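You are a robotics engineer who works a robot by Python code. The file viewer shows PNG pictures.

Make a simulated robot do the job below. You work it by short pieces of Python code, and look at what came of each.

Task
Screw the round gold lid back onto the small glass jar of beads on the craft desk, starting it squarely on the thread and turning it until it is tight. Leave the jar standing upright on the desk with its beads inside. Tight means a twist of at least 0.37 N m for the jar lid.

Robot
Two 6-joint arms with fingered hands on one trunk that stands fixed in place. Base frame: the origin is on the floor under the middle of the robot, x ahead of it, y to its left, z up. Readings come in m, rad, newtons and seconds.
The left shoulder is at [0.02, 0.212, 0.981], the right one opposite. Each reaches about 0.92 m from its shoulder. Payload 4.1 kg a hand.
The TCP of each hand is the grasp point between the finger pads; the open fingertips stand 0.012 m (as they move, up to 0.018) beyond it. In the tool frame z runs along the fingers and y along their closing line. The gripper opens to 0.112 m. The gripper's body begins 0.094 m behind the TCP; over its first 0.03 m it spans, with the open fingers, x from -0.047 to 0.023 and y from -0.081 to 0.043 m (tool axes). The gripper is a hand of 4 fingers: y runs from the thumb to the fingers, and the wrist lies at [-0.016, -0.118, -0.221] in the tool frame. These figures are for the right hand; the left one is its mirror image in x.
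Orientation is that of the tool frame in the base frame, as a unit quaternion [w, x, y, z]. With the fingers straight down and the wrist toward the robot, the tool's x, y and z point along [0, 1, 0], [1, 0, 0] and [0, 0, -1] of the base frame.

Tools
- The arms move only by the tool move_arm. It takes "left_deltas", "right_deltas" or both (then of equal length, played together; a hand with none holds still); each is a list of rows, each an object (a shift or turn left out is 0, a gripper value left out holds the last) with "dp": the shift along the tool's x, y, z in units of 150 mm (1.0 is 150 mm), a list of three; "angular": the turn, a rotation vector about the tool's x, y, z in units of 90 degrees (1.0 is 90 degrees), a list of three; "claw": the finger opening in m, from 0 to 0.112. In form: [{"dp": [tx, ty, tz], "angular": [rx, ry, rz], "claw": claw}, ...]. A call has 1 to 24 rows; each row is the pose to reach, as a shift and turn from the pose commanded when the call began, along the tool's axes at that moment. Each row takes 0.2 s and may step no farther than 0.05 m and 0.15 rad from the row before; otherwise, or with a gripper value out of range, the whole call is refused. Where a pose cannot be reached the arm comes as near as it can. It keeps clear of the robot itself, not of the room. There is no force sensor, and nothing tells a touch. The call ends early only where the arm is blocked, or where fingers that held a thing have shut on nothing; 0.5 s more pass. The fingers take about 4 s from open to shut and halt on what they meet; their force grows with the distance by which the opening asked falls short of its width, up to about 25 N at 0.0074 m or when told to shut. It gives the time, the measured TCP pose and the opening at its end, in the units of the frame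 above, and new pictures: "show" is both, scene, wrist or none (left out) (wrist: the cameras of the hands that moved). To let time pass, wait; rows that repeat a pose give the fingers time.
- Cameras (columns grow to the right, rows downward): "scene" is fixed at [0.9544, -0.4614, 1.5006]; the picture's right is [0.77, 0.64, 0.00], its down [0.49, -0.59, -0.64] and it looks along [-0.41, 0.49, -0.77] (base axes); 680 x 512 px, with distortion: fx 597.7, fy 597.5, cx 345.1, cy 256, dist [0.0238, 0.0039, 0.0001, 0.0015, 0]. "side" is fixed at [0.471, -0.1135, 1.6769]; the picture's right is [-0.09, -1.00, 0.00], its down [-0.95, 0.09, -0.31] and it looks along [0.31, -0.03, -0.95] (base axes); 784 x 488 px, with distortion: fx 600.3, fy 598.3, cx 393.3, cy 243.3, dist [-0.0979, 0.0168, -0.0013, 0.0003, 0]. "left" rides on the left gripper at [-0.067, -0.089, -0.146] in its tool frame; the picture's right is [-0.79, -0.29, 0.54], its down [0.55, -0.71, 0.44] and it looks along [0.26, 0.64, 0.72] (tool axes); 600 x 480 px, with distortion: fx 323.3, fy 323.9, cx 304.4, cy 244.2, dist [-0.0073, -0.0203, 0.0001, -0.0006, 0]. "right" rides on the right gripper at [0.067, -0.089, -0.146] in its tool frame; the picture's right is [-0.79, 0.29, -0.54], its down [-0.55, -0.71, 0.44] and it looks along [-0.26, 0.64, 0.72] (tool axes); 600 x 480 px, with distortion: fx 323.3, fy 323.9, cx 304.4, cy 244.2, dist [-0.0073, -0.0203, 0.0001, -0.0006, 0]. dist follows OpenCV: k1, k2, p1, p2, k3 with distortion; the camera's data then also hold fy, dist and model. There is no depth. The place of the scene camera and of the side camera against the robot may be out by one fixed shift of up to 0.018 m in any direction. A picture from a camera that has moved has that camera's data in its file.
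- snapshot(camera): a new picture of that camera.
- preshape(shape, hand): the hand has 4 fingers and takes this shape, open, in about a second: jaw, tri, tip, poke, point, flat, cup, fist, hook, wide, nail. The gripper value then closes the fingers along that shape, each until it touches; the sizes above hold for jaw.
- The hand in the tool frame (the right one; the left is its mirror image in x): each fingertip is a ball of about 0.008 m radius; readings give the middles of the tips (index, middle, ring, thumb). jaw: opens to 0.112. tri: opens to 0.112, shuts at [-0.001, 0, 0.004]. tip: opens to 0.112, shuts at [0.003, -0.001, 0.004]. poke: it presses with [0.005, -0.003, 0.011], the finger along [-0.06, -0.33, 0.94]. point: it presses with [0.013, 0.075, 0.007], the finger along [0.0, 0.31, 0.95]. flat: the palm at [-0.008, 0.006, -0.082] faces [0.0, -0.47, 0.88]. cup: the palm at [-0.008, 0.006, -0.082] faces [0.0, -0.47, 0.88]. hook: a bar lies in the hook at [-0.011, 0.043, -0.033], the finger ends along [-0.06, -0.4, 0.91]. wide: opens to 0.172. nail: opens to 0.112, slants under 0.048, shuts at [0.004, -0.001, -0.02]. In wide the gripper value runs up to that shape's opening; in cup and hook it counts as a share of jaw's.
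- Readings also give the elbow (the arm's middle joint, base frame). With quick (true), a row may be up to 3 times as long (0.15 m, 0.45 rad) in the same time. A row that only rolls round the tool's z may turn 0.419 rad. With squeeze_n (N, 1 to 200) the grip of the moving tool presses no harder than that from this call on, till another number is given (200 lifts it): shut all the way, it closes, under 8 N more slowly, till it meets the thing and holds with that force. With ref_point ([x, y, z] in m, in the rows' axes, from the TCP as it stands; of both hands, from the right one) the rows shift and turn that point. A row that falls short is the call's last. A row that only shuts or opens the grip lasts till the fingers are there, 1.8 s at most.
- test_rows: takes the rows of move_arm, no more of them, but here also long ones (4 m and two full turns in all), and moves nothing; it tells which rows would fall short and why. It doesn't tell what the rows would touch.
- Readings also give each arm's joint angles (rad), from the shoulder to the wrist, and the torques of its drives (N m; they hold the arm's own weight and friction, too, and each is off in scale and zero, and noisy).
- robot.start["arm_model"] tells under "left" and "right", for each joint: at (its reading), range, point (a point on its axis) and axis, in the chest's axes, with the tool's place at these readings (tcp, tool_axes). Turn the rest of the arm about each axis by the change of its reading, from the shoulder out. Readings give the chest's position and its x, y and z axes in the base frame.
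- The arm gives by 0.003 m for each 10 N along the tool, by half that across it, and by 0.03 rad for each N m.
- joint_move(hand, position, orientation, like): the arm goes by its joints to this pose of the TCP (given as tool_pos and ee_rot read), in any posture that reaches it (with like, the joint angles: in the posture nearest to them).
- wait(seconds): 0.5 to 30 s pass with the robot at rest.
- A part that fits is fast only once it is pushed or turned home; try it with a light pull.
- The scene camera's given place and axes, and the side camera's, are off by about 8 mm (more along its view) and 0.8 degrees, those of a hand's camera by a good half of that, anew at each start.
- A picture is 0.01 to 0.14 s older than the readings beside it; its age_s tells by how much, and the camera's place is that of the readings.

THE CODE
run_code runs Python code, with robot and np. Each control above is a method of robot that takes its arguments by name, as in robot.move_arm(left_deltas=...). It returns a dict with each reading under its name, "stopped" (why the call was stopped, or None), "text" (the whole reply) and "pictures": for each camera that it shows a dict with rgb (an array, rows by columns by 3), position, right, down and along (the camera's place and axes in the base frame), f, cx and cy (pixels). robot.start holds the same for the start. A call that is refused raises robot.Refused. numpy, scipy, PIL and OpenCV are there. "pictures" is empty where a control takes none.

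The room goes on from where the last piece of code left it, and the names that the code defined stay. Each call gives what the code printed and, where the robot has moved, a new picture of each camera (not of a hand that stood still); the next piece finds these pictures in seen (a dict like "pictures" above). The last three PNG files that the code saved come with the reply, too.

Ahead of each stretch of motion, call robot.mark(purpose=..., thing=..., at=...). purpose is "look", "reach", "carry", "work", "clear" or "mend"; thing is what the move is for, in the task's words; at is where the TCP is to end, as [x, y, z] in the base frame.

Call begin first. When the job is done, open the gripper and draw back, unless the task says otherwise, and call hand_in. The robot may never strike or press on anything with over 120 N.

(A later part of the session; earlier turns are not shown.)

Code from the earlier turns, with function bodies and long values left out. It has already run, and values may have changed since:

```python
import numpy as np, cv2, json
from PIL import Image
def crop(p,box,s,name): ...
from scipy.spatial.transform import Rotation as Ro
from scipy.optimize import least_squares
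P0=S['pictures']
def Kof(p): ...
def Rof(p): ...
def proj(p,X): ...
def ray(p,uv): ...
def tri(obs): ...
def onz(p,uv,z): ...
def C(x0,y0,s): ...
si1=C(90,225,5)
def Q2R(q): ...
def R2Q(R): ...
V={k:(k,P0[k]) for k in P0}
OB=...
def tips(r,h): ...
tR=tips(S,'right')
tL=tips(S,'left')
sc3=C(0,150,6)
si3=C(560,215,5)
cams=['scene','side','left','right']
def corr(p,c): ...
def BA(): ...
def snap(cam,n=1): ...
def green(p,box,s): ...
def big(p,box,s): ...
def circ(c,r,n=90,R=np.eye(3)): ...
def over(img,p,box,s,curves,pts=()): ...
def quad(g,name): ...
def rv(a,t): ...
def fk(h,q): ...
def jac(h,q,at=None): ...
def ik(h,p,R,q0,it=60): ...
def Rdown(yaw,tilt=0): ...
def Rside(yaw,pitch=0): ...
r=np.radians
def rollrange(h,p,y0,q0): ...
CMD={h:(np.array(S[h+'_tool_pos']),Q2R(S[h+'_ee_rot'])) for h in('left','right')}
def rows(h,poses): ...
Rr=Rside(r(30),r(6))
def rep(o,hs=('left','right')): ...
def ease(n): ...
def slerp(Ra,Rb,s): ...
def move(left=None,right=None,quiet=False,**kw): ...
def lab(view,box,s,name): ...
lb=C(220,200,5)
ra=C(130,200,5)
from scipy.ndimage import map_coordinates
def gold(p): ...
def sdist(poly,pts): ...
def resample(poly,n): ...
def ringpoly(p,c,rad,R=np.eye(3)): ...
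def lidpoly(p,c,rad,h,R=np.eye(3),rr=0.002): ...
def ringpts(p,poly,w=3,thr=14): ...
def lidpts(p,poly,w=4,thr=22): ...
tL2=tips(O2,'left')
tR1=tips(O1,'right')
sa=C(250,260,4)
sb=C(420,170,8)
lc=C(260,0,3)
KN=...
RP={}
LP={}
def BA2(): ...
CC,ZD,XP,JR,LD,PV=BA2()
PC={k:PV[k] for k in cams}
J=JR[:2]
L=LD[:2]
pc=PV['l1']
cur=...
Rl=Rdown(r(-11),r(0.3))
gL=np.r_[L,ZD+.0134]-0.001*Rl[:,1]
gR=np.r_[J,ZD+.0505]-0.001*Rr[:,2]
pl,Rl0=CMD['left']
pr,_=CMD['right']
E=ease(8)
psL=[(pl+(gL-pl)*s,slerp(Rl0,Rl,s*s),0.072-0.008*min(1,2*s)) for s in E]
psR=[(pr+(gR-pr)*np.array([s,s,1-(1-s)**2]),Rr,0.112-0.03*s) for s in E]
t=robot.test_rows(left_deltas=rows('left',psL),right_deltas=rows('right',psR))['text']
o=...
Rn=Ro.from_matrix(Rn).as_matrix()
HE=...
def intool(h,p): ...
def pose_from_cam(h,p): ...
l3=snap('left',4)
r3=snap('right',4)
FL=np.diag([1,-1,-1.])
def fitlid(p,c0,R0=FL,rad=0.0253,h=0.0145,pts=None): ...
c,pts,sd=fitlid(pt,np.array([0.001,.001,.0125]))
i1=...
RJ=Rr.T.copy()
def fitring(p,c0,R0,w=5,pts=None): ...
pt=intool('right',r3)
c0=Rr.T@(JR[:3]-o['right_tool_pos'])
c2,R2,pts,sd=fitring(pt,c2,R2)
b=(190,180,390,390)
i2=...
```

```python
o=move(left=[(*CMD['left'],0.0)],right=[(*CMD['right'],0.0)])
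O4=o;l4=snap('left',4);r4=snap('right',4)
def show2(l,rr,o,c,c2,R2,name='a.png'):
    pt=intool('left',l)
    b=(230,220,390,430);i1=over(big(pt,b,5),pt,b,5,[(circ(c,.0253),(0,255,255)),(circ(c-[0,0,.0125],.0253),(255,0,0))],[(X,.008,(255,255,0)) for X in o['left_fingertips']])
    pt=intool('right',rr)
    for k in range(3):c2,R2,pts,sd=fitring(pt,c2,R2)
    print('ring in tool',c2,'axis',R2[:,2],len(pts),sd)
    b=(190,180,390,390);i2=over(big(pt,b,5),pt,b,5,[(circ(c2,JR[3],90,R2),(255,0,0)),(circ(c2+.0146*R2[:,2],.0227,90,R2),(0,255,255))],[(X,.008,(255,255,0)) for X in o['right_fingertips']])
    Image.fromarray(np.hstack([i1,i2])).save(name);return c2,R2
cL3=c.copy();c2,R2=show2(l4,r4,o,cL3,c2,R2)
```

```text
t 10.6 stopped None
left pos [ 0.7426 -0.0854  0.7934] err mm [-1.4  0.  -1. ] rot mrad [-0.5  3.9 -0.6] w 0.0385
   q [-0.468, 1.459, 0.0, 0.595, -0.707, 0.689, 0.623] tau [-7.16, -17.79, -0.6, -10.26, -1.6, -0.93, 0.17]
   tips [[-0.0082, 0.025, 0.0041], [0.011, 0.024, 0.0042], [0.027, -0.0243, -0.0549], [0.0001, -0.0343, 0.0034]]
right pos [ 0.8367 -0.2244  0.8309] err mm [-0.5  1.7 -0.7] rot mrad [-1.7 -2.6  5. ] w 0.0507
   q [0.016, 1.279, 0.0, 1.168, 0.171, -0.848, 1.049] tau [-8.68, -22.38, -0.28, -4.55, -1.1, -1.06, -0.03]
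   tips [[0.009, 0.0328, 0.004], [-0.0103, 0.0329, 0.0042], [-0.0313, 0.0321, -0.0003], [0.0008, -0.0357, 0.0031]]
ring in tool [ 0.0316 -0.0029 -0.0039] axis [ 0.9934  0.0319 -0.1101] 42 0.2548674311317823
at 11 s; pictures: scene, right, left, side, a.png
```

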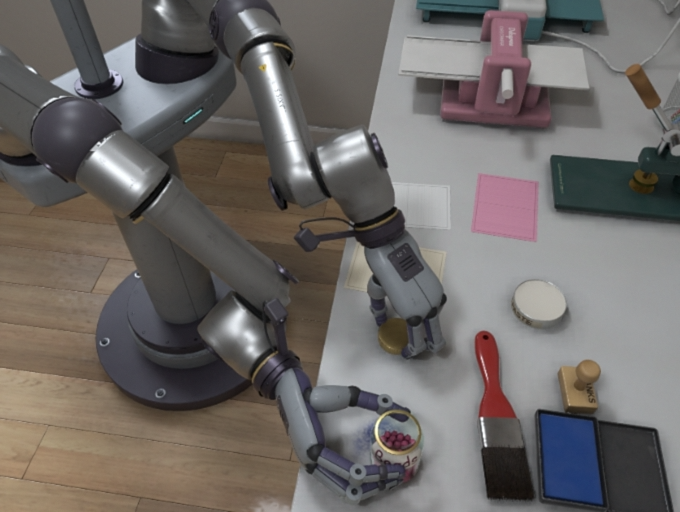

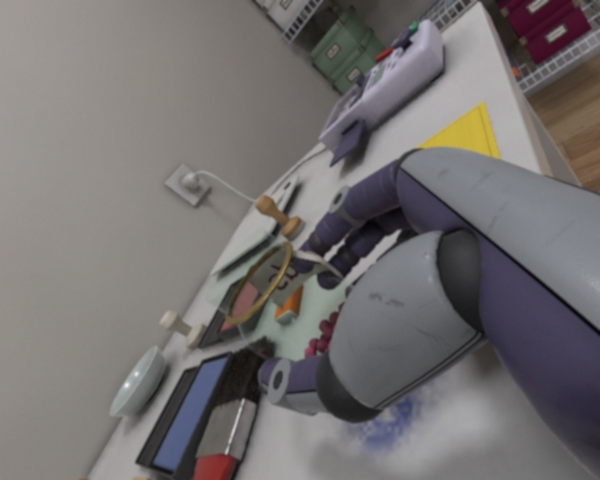

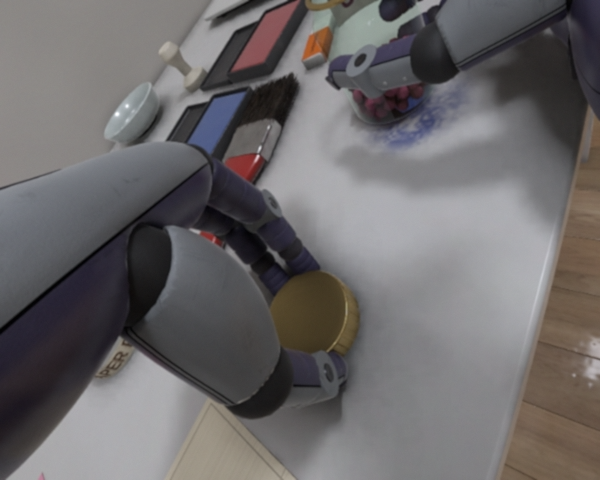

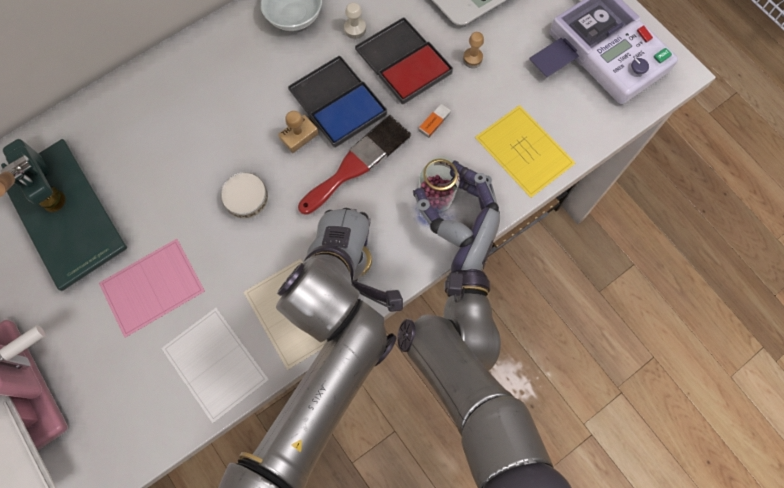

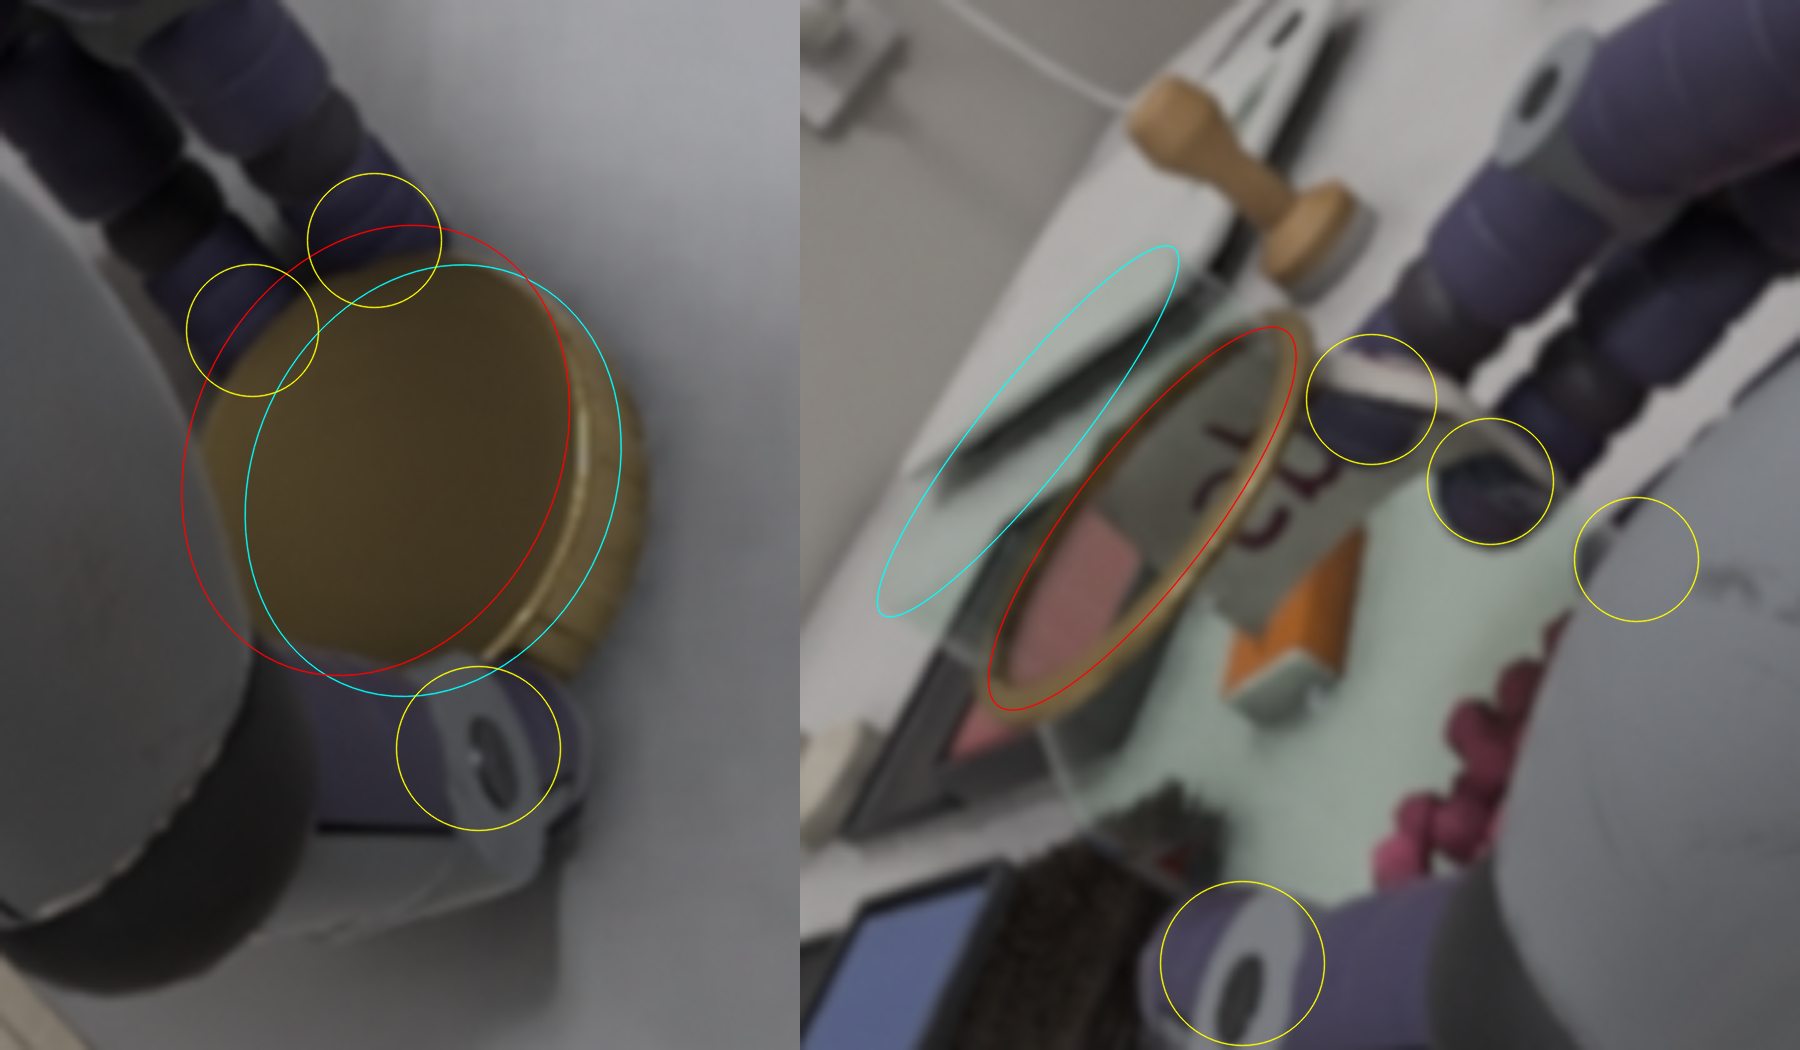

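```python
def align(a,b):
    a=a/np.linalg.norm(a);b=b/np.linalg.norm(b);v=np.cross(a,b);n=np.linalg.norm(v)
    return np.eye(3) if n<1e-9 else rv(v/n,np.arctan2(n,a@b))
Z=np.array([0,0,1.])
W=np.array([0.598,0.078]);ringW=np.r_[W,ZD+.025+.0816]
aJ=np.array([.9925,.025,-.117]);RrW=Rside(r(68),r(6));RrW=align(RrW@aJ,Z)@RrW
pRW=ringW-RrW@c2
cLid=np.array([0.0003,-0.0040,0.0135])
Y0=98
pLW=ringW+[0,0,.0146+.018]-Rdown(r(Y0))@cLid
def bez(P,s):
    P=[np.array(x,float) for x in P]
    while len(P)>1:P=[(1-s)*a+s*b for a,b in zip(P,P[1:])]
    return P[0]
N=22;E=ease(N);pl,Rl0=CMD['left'];pr,Rr0=CMD['right']
wv=np.minimum(1,np.minimum(np.clip(np.arange(N)-2,0,None)/8,(N-np.arange(N))/2.5));yw=-11+(Y0+11)*np.cumsum(wv)/wv.sum();print(np.radians(np.diff(yw)).max())
psL=[(bez([pl,pl+[-.02,.012,.12],pLW+[.0,0,.03],pLW],s),Rdown(r(y),r(.3)*(1-s))) for s,y in zip(E,yw)]
psR=[(bez([pr,pr+[0,0,.055],pRW+[.1,-.125,0],pRW],s),slerp(Rr0,RrW,s**1.6)) for s in E]
q=np.array(o['left_joint angles']);q2=np.array(o['right_joint angles'])
for (a,Ra),(b,Rb) in zip(psL,psR):
    q,e=ik('left',a,Ra,q);q2,e2=ik('right',b,Rb,q2)
    print(a.round(3),b.round(3),'gapz',round(a[2]-.0135-(b[2]+.046),3),'dxy',np.linalg.norm((a-b)[:2]).round(3),'Rcam-lid',(b+Rb@HE['right'][0]-a).round(2),'cams',np.linalg.norm(a+Ra@HE['left'][0]-b-Rb@HE['right'][0]).round(2),q[[3,5]].round(2),round(e+e2,4))
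t=robot.test_rows(left_deltas=rows('left',psL),right_deltas=rows('right',psR))['text'];print(t)
```

```text
0.12941557038597418
[ 0.742 -0.084  0.804] [ 0.837 -0.226  0.836] gapz -0.092 dxy 0.17 Rcam-lid [-0.07 -0.13  0.11] cams 0.1 [0.62 0.7 ] 0.0001
[ 0.74  -0.082  0.814] [ 0.836 -0.224  0.84 ] gapz -0.085 dxy 0.172 Rcam-lid [-0.07 -0.14  0.11] cams 0.1 [0.67 0.68] 0.0
[ 0.736 -0.079  0.826] [ 0.834 -0.222  0.845] gapz -0.078 dxy 0.173 Rcam-lid [-0.07 -0.14  0.1 ] cams 0.11 [0.75 0.67] 0.0001
[ 0.731 -0.074  0.839] [ 0.83  -0.217  0.849] gapz -0.07 dxy 0.175 Rcam-lid [-0.07 -0.14  0.09] cams 0.11 [0.83 0.65] 0.0001
[ 0.724 -0.067  0.852] [ 0.825 -0.21   0.854] gapz -0.061 dxy 0.175 Rcam-lid [-0.06 -0.14  0.08] cams 0.11 [0.92 0.65] 0.0
[ 0.717 -0.058  0.865] [ 0.818 -0.201  0.857] gapz -0.051 dxy 0.175 Rcam-lid [-0.06 -0.14  0.07] cams 0.12 [1.02 0.65] 0.0
[ 0.708 -0.048  0.878] [ 0.809 -0.19   0.86 ] gapz -0.042 dxy 0.174 Rcam-lid [-0.06 -0.15  0.06] cams 0.12 [1.11 0.67] 0.0
[ 0.697 -0.037  0.89 ] [ 0.799 -0.176  0.862] gapz -0.032 dxy 0.172 Rcam-lid [-0.06 -0.15  0.05] cams 0.12 [1.19 0.7 ] 0.0
[ 0.686 -0.024  0.901] [ 0.786 -0.16   0.864] gapz -0.022 dxy 0.168 Rcam-lid [-0.06 -0.15  0.04] cams 0.12 [1.26 0.75] 0.0
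[ 0.675 -0.011  0.912] [ 0.772 -0.141  0.864] gapz -0.012 dxy 0.163 Rcam-lid [-0.07 -0.15  0.03] cams 0.13 [1.31 0.82] 0.0
[0.663 0.003 0.92 ] [ 0.757 -0.122  0.864] gapz -0.004 dxy 0.156 Rcam-lid [-0.07 -0.15  0.03] cams 0.13 [1.34 0.9 ] 0.0
[0.652 0.016 0.928] [ 0.741 -0.101  0.864] gapz 0.004 dxy 0.147 Rcam-lid [-0.07 -0.15  0.02] cams 0.14 [1.36 0.99] 0.0
[0.641 0.029 0.933] [ 0.724 -0.079  0.863] gapz 0.011 dxy 0.136 Rcam-lid [-0.08 -0.15  0.01] cams 0.15 [1.37 1.08] 0.0
[0.631 0.042 0.938] [ 0.707 -0.057  0.862] gapz 0.016 dxy 0.124 Rcam-lid [-0.08 -0.15  0.01] cams 0.16 [1.37 1.16] 0.0
[0.622 0.052 0.94 ] [ 0.69  -0.035  0.86 ] gapz 0.021 dxy 0.11 Rcam-lid [-0.09 -0.14  0.  ] cams 0.17 [1.34 1.25] 0.0
[0.615 0.061 0.942] [ 0.673 -0.014  0.859] gapz 0.023 dxy 0.096 Rcam-lid [-0.09 -0.14 -0.  ] cams 0.18 [1.31 1.33] 0.0
[0.609 0.069 0.942] [0.658 0.006 0.858] gapz 0.025 dxy 0.08 Rcam-lid [-0.1  -0.13 -0.  ] cams 0.2 [1.26 1.42] 0.0
[0.604 0.074 0.942] [0.643 0.024 0.857] gapz 0.025 dxy 0.064 Rcam-lid [-0.11 -0.12 -0.  ] cams 0.21 [1.19 1.51] 0.0
[0.601 0.078 0.94 ] [0.63  0.041 0.857] gapz 0.024 dxy 0.048 Rcam-lid [-0.12 -0.12 -0.  ] cams 0.23 [1.09 1.6 ] 0.0
[0.599 0.081 0.938] [0.619 0.055 0.856] gapz 0.022 dxy 0.032 Rcam-lid [-0.12 -0.11 -0.  ] cams 0.24 [0.98 1.7 ] 0.0
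[0.598 0.082 0.936] [0.609 0.067 0.856] gapz 0.02 dxy 0.018 Rcam-lid [-0.13 -0.1   0.  ] cams 0.25 [0.86 1.78] 0.0
[0.598 0.082 0.934] [0.601 0.077 0.856] gapz 0.018 dxy 0.006 Rcam-lid [-0.13 -0.1   0.  ] cams 0.26 [0.8  1.83] 0.0
every row is in reach
left fingertips at the last pose, as now bent (base frame): [[0.602, 0.108, 0.929], [0.583, 0.104, 0.929], [0.574, 0.055, 0.988], [0.602, 0.048, 0.93]]
right fingertips at the last pose, as now bent (base frame): [[0.633, 0.07, 0.865], [0.633, 0.067, 0.845], [0.63, 0.061, 0.826], [0.569, 0.093, 0.856]]
at 11 s; pictures: scene, side
```

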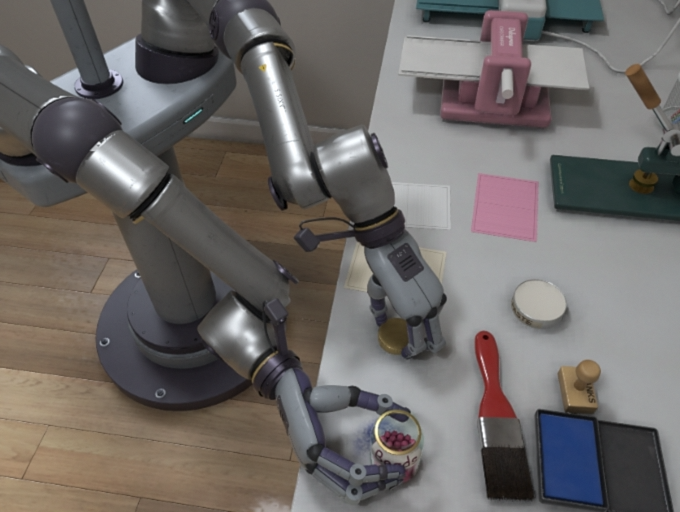

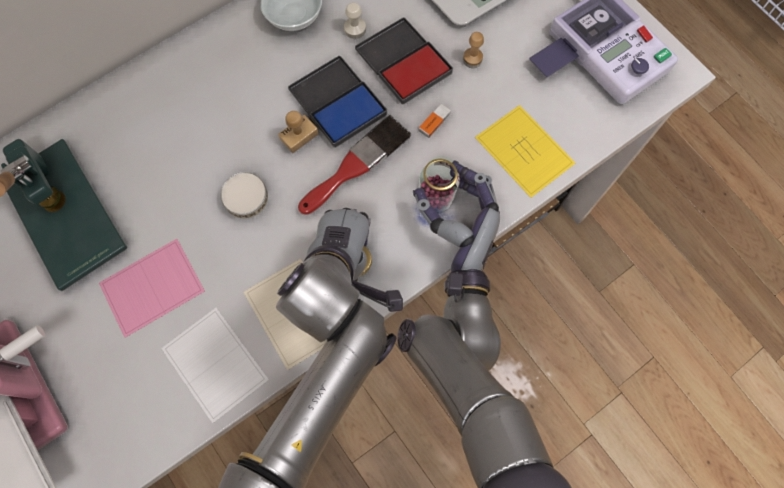

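```python
robot.mark(purpose='carry',thing='round gold lid over the glass jar of beads',at=pLW.tolist())
o=move(left=psL,right=psR);O5=o
l5=snap('left',4);r5=snap('right',4)
c2,R2=show2(l5,r5,o,cLid,c2,R2)
```

```text
t 15.5 stopped None
left pos [0.5956 0.0813 0.9327] err mm [-2.1 -0.7 -1. ] rot mrad [ 2.1 -1.9 -3.6] w 0.0371
   q [-0.541, 1.161, 0.0, 0.819, -0.766, 1.817, 2.337] tau [-6.92, -16.51, -0.65, -9.13, -2.23, 0.27, 0.14]
   tips [[-0.0082, 0.025, 0.0041], [0.011, 0.024, 0.0042], [0.028, -0.0242, -0.063], [0.0001, -0.0343, 0.0034]]
right pos [0.6002 0.0778 0.8553] err mm [-1.3  1.  -0.5] rot mrad [0.3 2.3 2.1] w 0.0487
   q [-0.361, 1.127, 0.0, 2.033, -0.124, -1.337, 1.171] tau [-6.84, -18.92, 0.33, -3.07, -0.7, -1.5, -0.05]
   tips [[0.009, 0.0328, 0.004], [-0.0105, 0.0337, 0.0054], [-0.0313, 0.0321, -0.0003], [-0.0002, -0.0364, 0.003]]
ring in tool [ 0.0304 -0.0023 -0.002 ] axis [ 0.993   0.0056 -0.1177] 36 0.1899099680770249
at 15 s; pictures: scene, right, left, side, a.png
```

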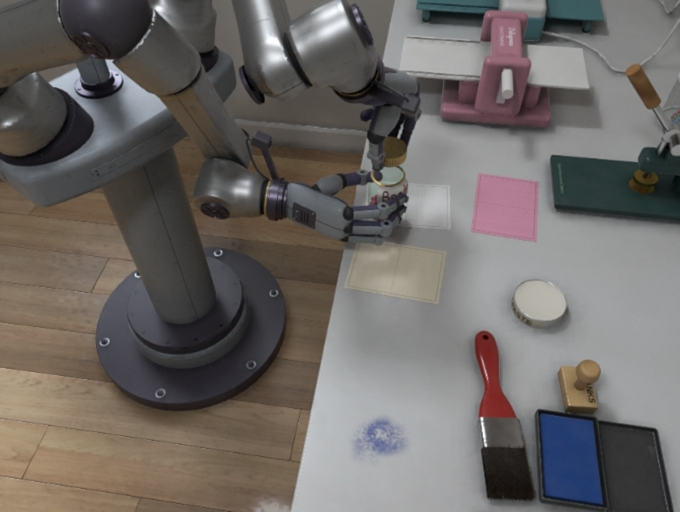

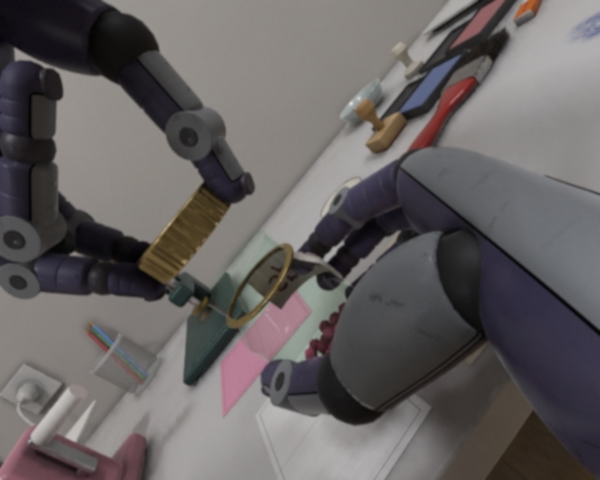

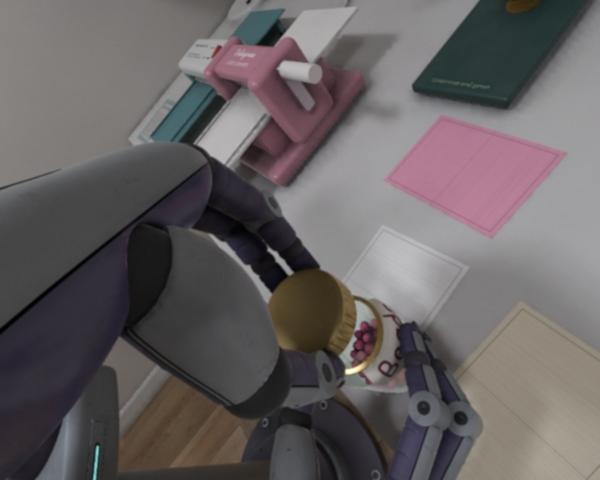

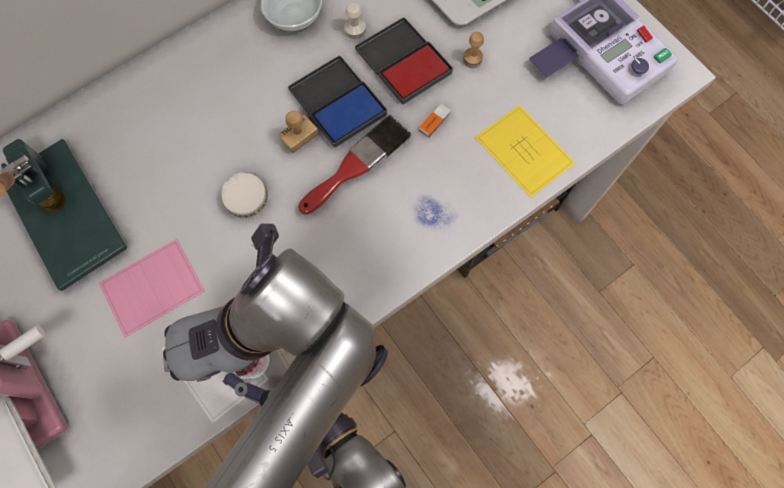

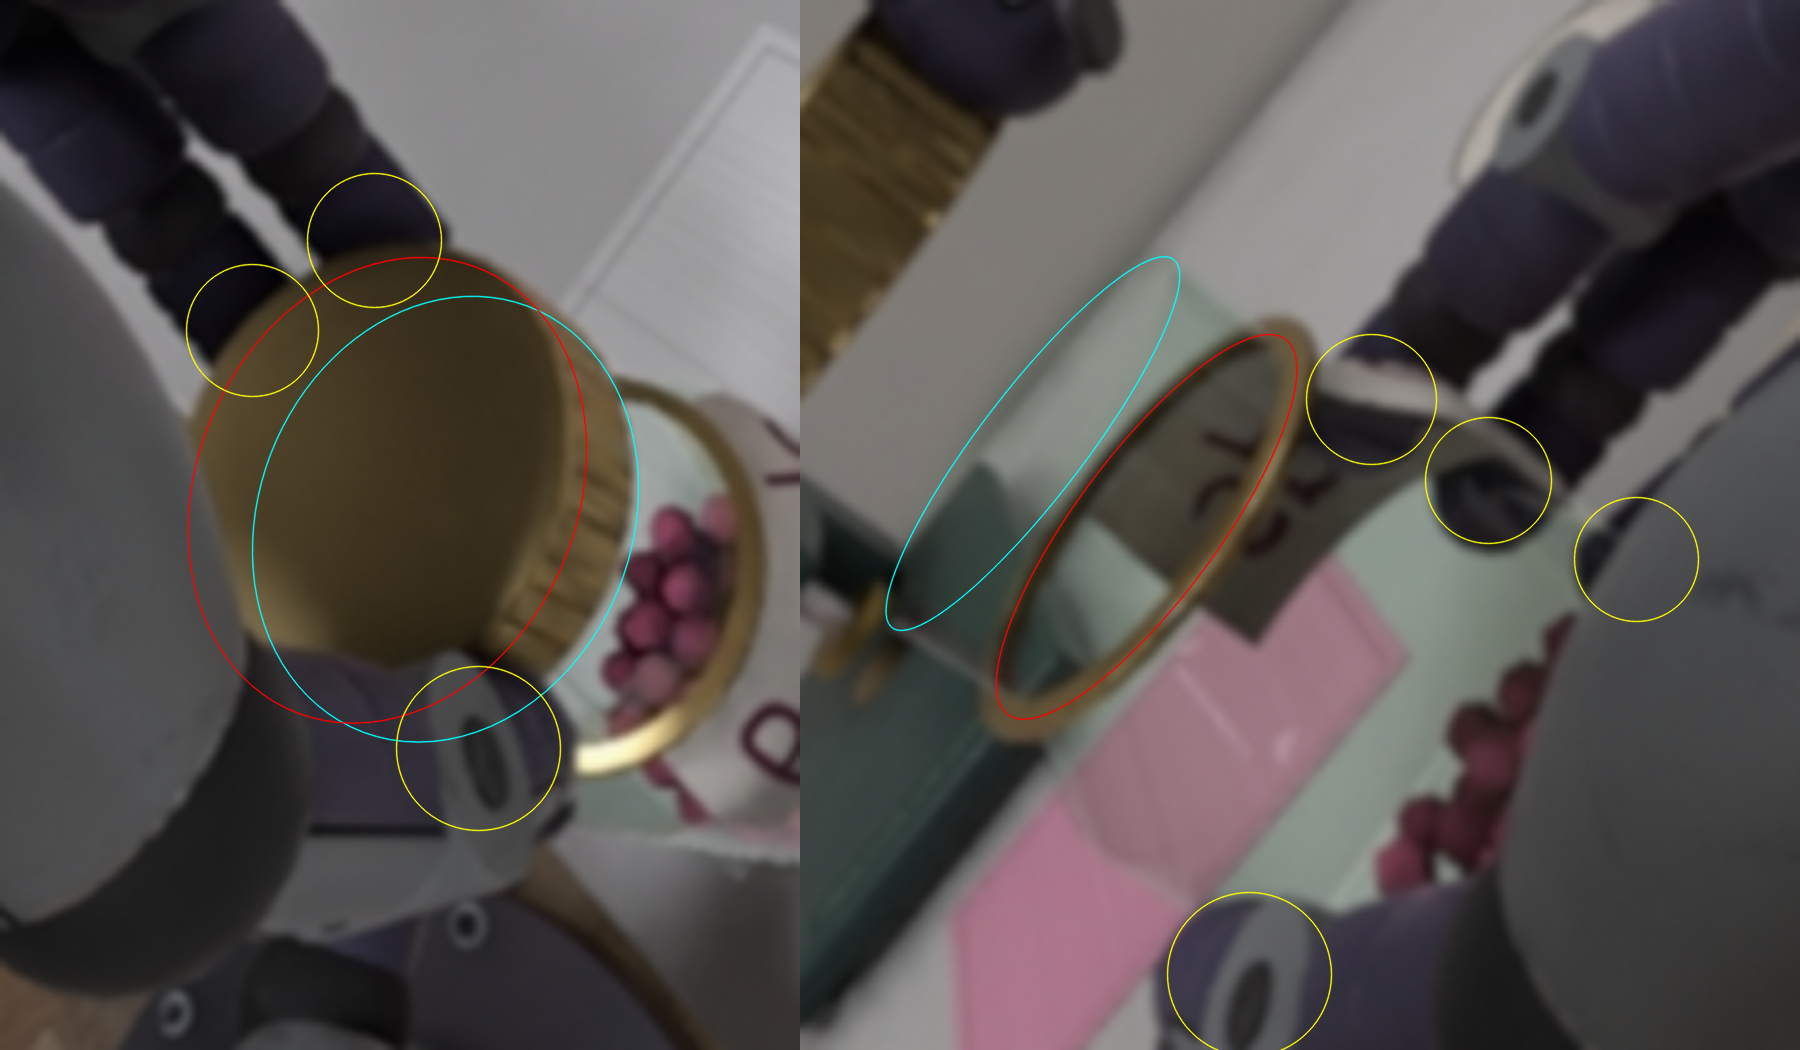

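```python
s5=snap('scene',2)
Image.fromarray(big(r5,(120,160,320,350),7)).save('a.png')
Image.fromarray(big(l5,(255,250,415,400),8)).save('b.png')
Image.fromarray(big(s5,(350,115,430,225),11)).save('c.png')
```

```text
at 15 s; pictures: a.png, b.png, c.png
```

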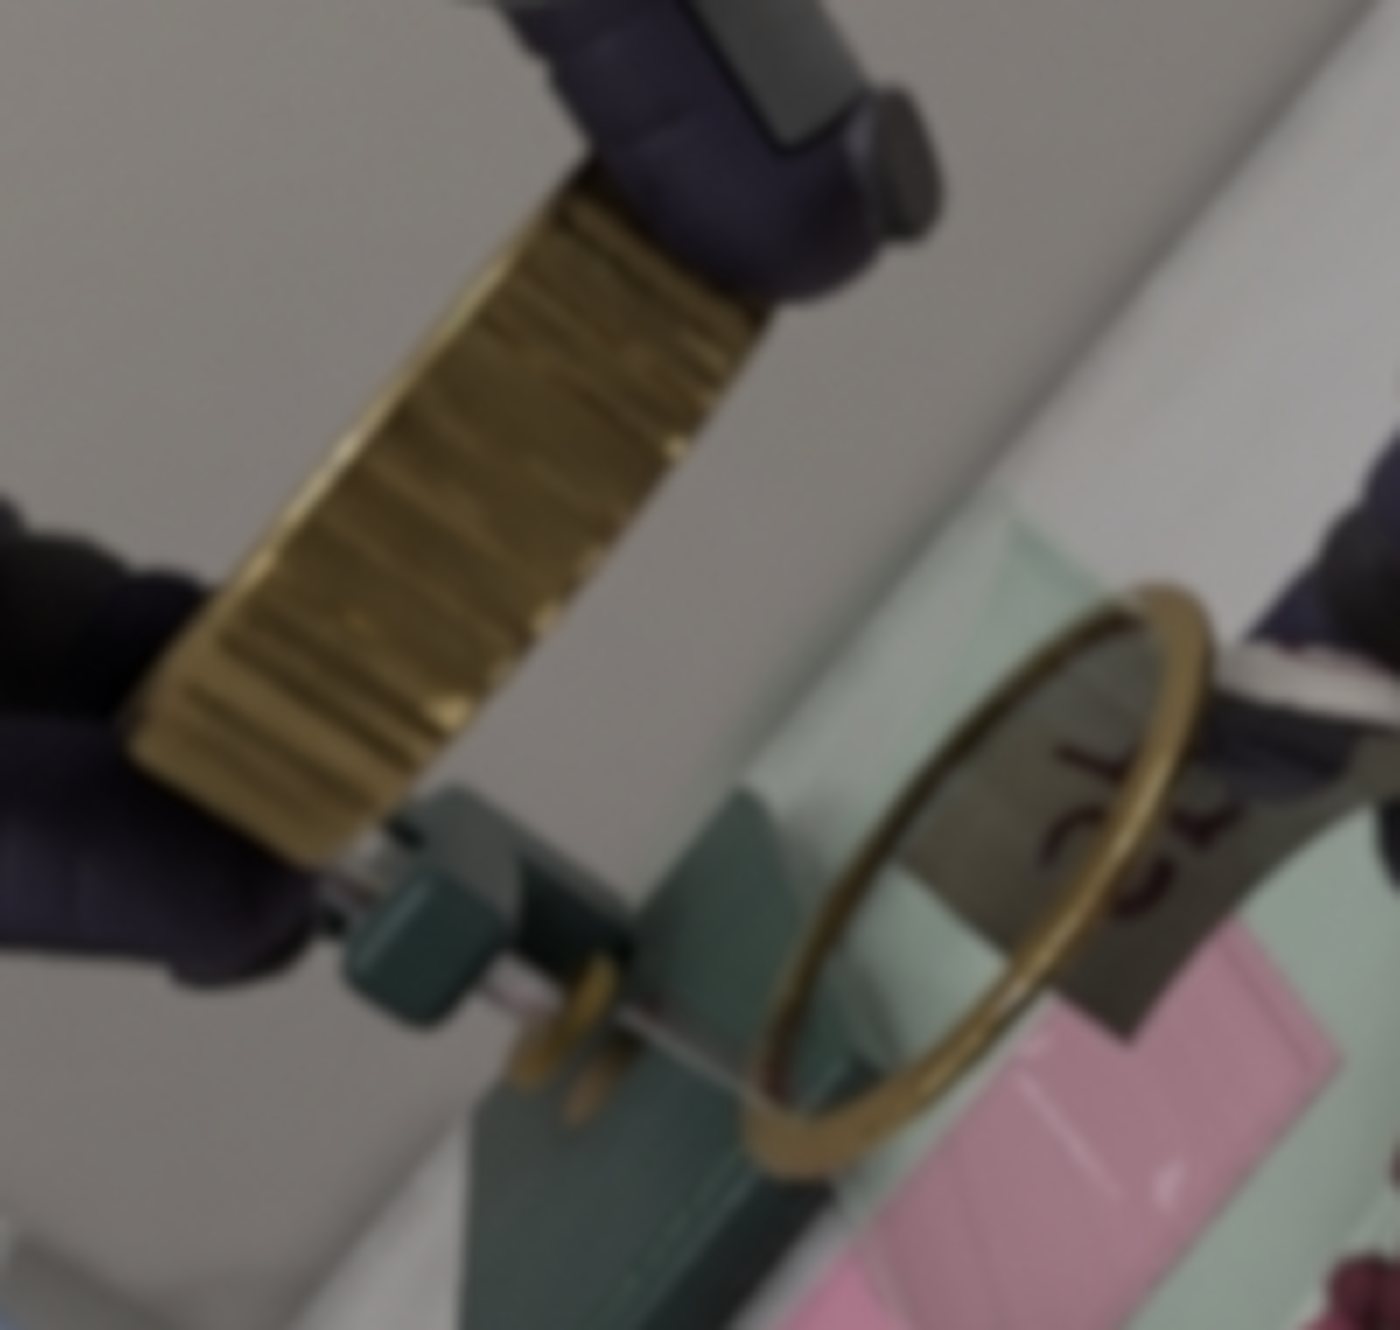

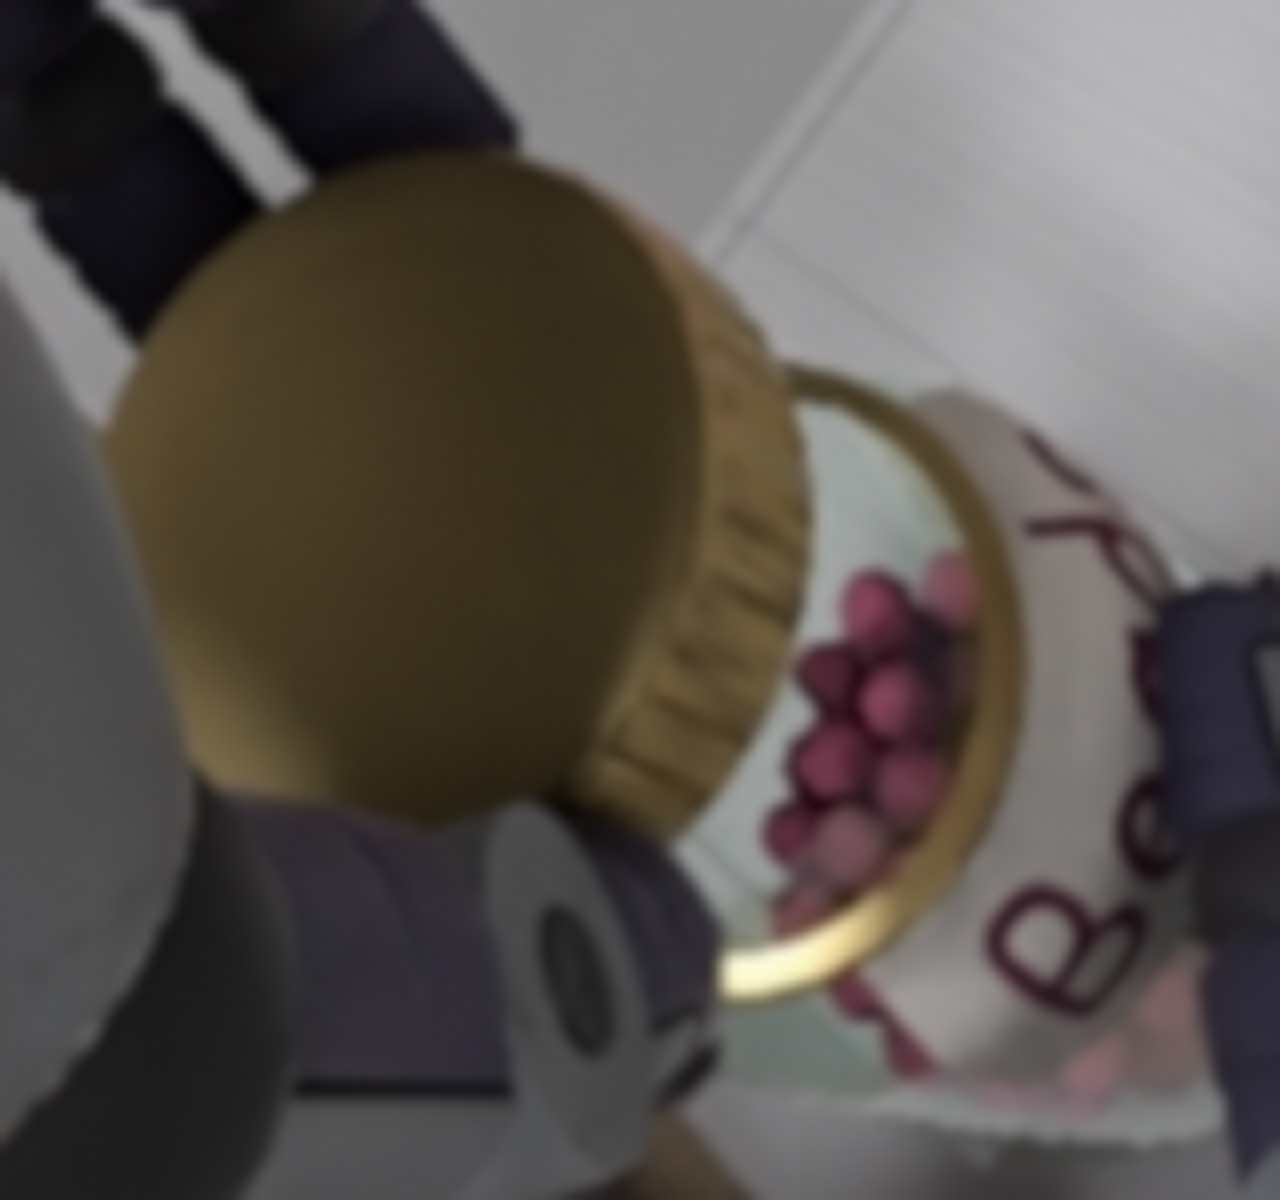

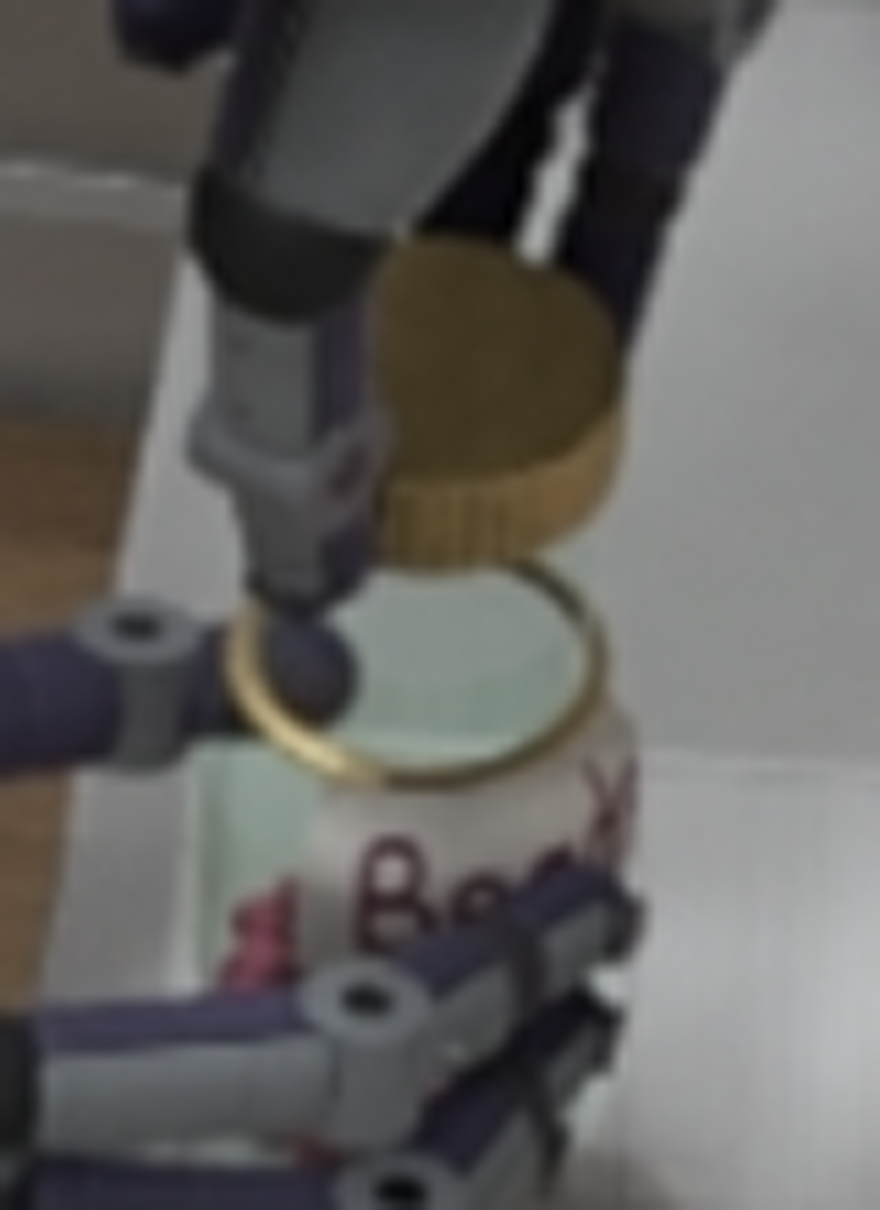

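```python
def refine(p,pts,poly,w=2.5):
    im=np.asarray(p['rgb'],float);Q,N=resample(poly,200);t=np.arange(-w,w+.01,.1);out=[]
    for q in np.array(pts):
        n=N[np.linalg.norm(Q-q,axis=1).argmin()]
        v=np.array([map_coordinates(im[...,k],[q[1]+t*n[1],q[0]+t*n[0]],order=1) for k in range(3)]).T
        a=v[:6].mean(0);b=v[-6:].mean(0);f=(v-b)@(a-b)/((a-b)@(a-b))
        out.append(q+n*(t[0]+(f>.5).mean()*2*w))
    return np.array(out)
def worldcam(h,o,p):
    pp,RR=pose_from_cam(h,p);P=(pp+np.array(o[h+'_tool_pos']))/2;R=slerp(RR,Q2R(o[h+'_ee_rot']),.5)
    q=intool(h,p);Rc=R@Rof(q);q['position']=P+R@q['position'];q['right'],q['down'],q['along']=Rc.T;return q,P,R
def tiltR(a,b): return Ro.from_rotvec([a,b,0]).as_matrix()
def joint(views,lp,rp,kn,xl,xr,dims=(0.0253,0.0145),dsd=.0005):
    ks=list(views)
    def res(x,vb=False):
        out=[];pv={k:corr(views[k],x[12+6*i:18+6*i]) for i,k in enumerate(ks)}
        for i,k in enumerate(ks):
            if k in lp:
                e=sdist(lidpoly(pv[k],x[:3],x[10],x[11],tiltR(*x[3:5])),lp[k]);out+=list(e/.4)
                if vb:print(k,'lid',len(e),e.mean().round(2),e.std().round(2))
            if k in rp and len(rp[k])>2:
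                e=sdist(ringpoly(pv[k],x[5:8],JR[3],tiltR(*x[8:10])),rp[k]);out+=list(e/.5)
                if vb:print(k,'ring',len(e),e.mean().round(2),e.std().round(2))
            for X,uv,s in kn.get(k,[]):
                e=proj(pv[k],X)[0]-uv;out+=list(e/s)
                if vb:print('  kn',k,e.round(1))
            sp,sr=(.0008,.003) if k in('left','right') else (.0005,.0005)
            out+=list(x[12+6*i:15+6*i]/sp)+list(x[15+6*i:18+6*i]/sr)
        out+=list((x[10:12]-dims)/dsd)
        return pv if vb else np.array(out)
    s=least_squares(res,np.r_[xl,xr,dims,np.zeros(6*len(ks))],x_scale=1e-3,loss='soft_l1',f_scale=1.5);pv=res(s.x,True);x=s.x
    sd=np.sqrt(np.diag(np.linalg.pinv(s.jac.T@s.jac)))
    al=tiltR(*x[3:5])[:,2];aj=tiltR(*x[8:10])[:,2];d=x[:3]-x[5:8]
    print('lid',x[:3],'axis',al,'dims',x[10:12]);print('ring',x[5:8],'axis',aj,'sd',sd[:10])
    print('lid above ring mm',round(d@aj*1e3,2),'off axis mm',((d-aj*(d@aj))*1e3).round(2),'tilt deg',np.degrees(np.arccos(al@aj)).round(2))
    return x,pv
def showj(pv,x,boxes,name='a.png'):
    Rl_=tiltR(*x[3:5]);Rj=tiltR(*x[8:10]);g=[]
    cur=[(circ(x[:3],x[10],90,Rl_),(0,255,255)),(circ(x[:3]+Rl_[:,2]*(x[11]-.0006),x[10]-.0006,90,Rl_),(0,255,0)),(circ(x[5:8],JR[3],90,Rj),(255,0,0)),(circ(x[5:8]+.0146*Rj[:,2],.0227,90,Rj),(255,255,0)),(circ(x[5:8]-.078*Rj[:,2],.030,90,Rj),(255,255,0))]
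    for k,(b,s) in boxes.items(): g.append(over(big(pv[k],b,s),pv[k],b,s,cur))
    H=max(i.shape[0] for i in g);Image.fromarray(np.hstack([np.pad(i,((0,H-i.shape[0]),(0,0),(0,0))) for i in g])).save(name)
vl,PL5,RL5=worldcam('left',O5,l5);vr,PR5,RR5=worldcam('right',O5,r5);vs={**PC['scene'],'rgb':s5['rgb']}
views={'left':vl,'right':vr,'scene':vs}
xl=np.r_[PL5+RL5@cLid,0,0];xr=np.r_[PR5+RR5@c2,0,0]
f1=C(120,160,7);f2=C(255,250,8);f3=C(350,115,11)
lp={'right':[f1(*u) for u in [(560,188),(500,255),(440,330),(260,550),(200,618),(150,680),(125,735),(180,792),(240,830),(295,863),(345,845),(420,775),(500,690),(580,590),(650,495),(720,395),(765,325)]],
'left':[f2(*u) for u in [(110,425),(160,320),(200,265),(290,195),(380,160),(470,150),(560,168),(640,210),(720,280),(760,335),(805,460),(812,540),(802,620),(765,720),(720,795),(690,825)]],
'scene':[f3(*u) for u in [(420,238),(460,234),(530,255),(590,295),(625,380),(625,430),(612,490),(570,535),(480,570),(430,573),(390,567)]]}
lp={k:np.array(v) for k,v in lp.items()}
rp={k:ringpts(v,ringpoly(v,xr[:3],JR[3]),w=3 if k=='scene' else 6) for k,v in views.items()}
x,pv=joint(views,lp,rp,{},xl,xr)
lp2={k:refine(pv[k],lp[k],lidpoly(pv[k],x[:3],x[10],x[11],tiltR(*x[3:5]))) for k in lp}
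lp2['right'][1:4]=lp['right'][1:4]
rp={k:ringpts(v,ringpoly(v,x[5:8],JR[3],tiltR(*x[8:10])),w=3 if k=='scene' else 5) for k,v in pv.items()}
x,pv=joint(views,lp2,rp,{},x[:5],x[5:10]);X5=x
showj(pv,x,{'right':((120,160,320,350),5),'left':((255,250,415,400),6)});showj(pv,x,{'scene':((350,115,430,235),9)},'b.png')
print('lid in left tool',RL5.T@(x[:3]-PL5),RL5.T@tiltR(*x[3:5])[:,2]);print('ring in right tool',RR5.T@(x[5:8]-PR5),RR5.T@tiltR(*x[8:10])[:,2])
for h,P_,R_ in(('left',PL5,RL5),('right',PR5,RR5)):print(h,((P_-CMD[h][0])*1e3).round(1),(Ro.from_matrix(R_@CMD[h][1].T).as_rotvec()*1e3).round(1))
```

```text
left lid 16 0.04 0.35
left ring 15 -0.01 0.27
right lid 17 0.01 0.34
right ring 34 -0.05 0.22
scene lid 11 -0.08 0.19
scene ring 11 0.08 0.19
lid [0.5959 0.0782 0.9229] axis [-0.0129  0.013   0.9998] dims [0.0256 0.0145]
ring [0.5972 0.079  0.8859] axis [-0.0112  0.0067  0.9999] sd [0.0006 0.0006 0.0006 0.0064 0.0089 0.0006 0.0007 0.0007 0.0048 0.0051]
lid above ring mm 37.05 off axis mm [-0.86 -0.99 -0.  ] tilt deg 0.37
left lid 16 -0.0 0.28
left ring 22 0.05 0.34
right lid 17 -0.02 0.39
right ring 36 -0.06 0.22
scene lid 11 0.02 0.21
scene ring 26 0.03 0.13
lid [0.596  0.0781 0.923 ] axis [-0.0128  0.0076  0.9999] dims [0.0255 0.0146]
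ring [0.5971 0.0788 0.886 ] axis [-0.0125  0.0081  0.9999] sd [0.0006 0.0006 0.0006 0.0065 0.0089 0.0006 0.0006 0.0007 0.0047 0.0047]
lid above ring mm 37.03 off axis mm [-0.67 -0.96 -0.  ] tilt deg 0.04
lid in left tool [-0.0002 -0.004   0.0101] [ 0.0095  0.0114 -0.9999]
ring in right tool [ 0.03   -0.0029 -0.0043] [ 0.9935  0.0075 -0.1135]
left [-2.5  0.  -0.6] [ 2.5 -1.8 -2.3]
right [-0.7  1.4 -0.1] [1.7 2.4 0.9]
at 15 s; pictures: a.png, b.png
```

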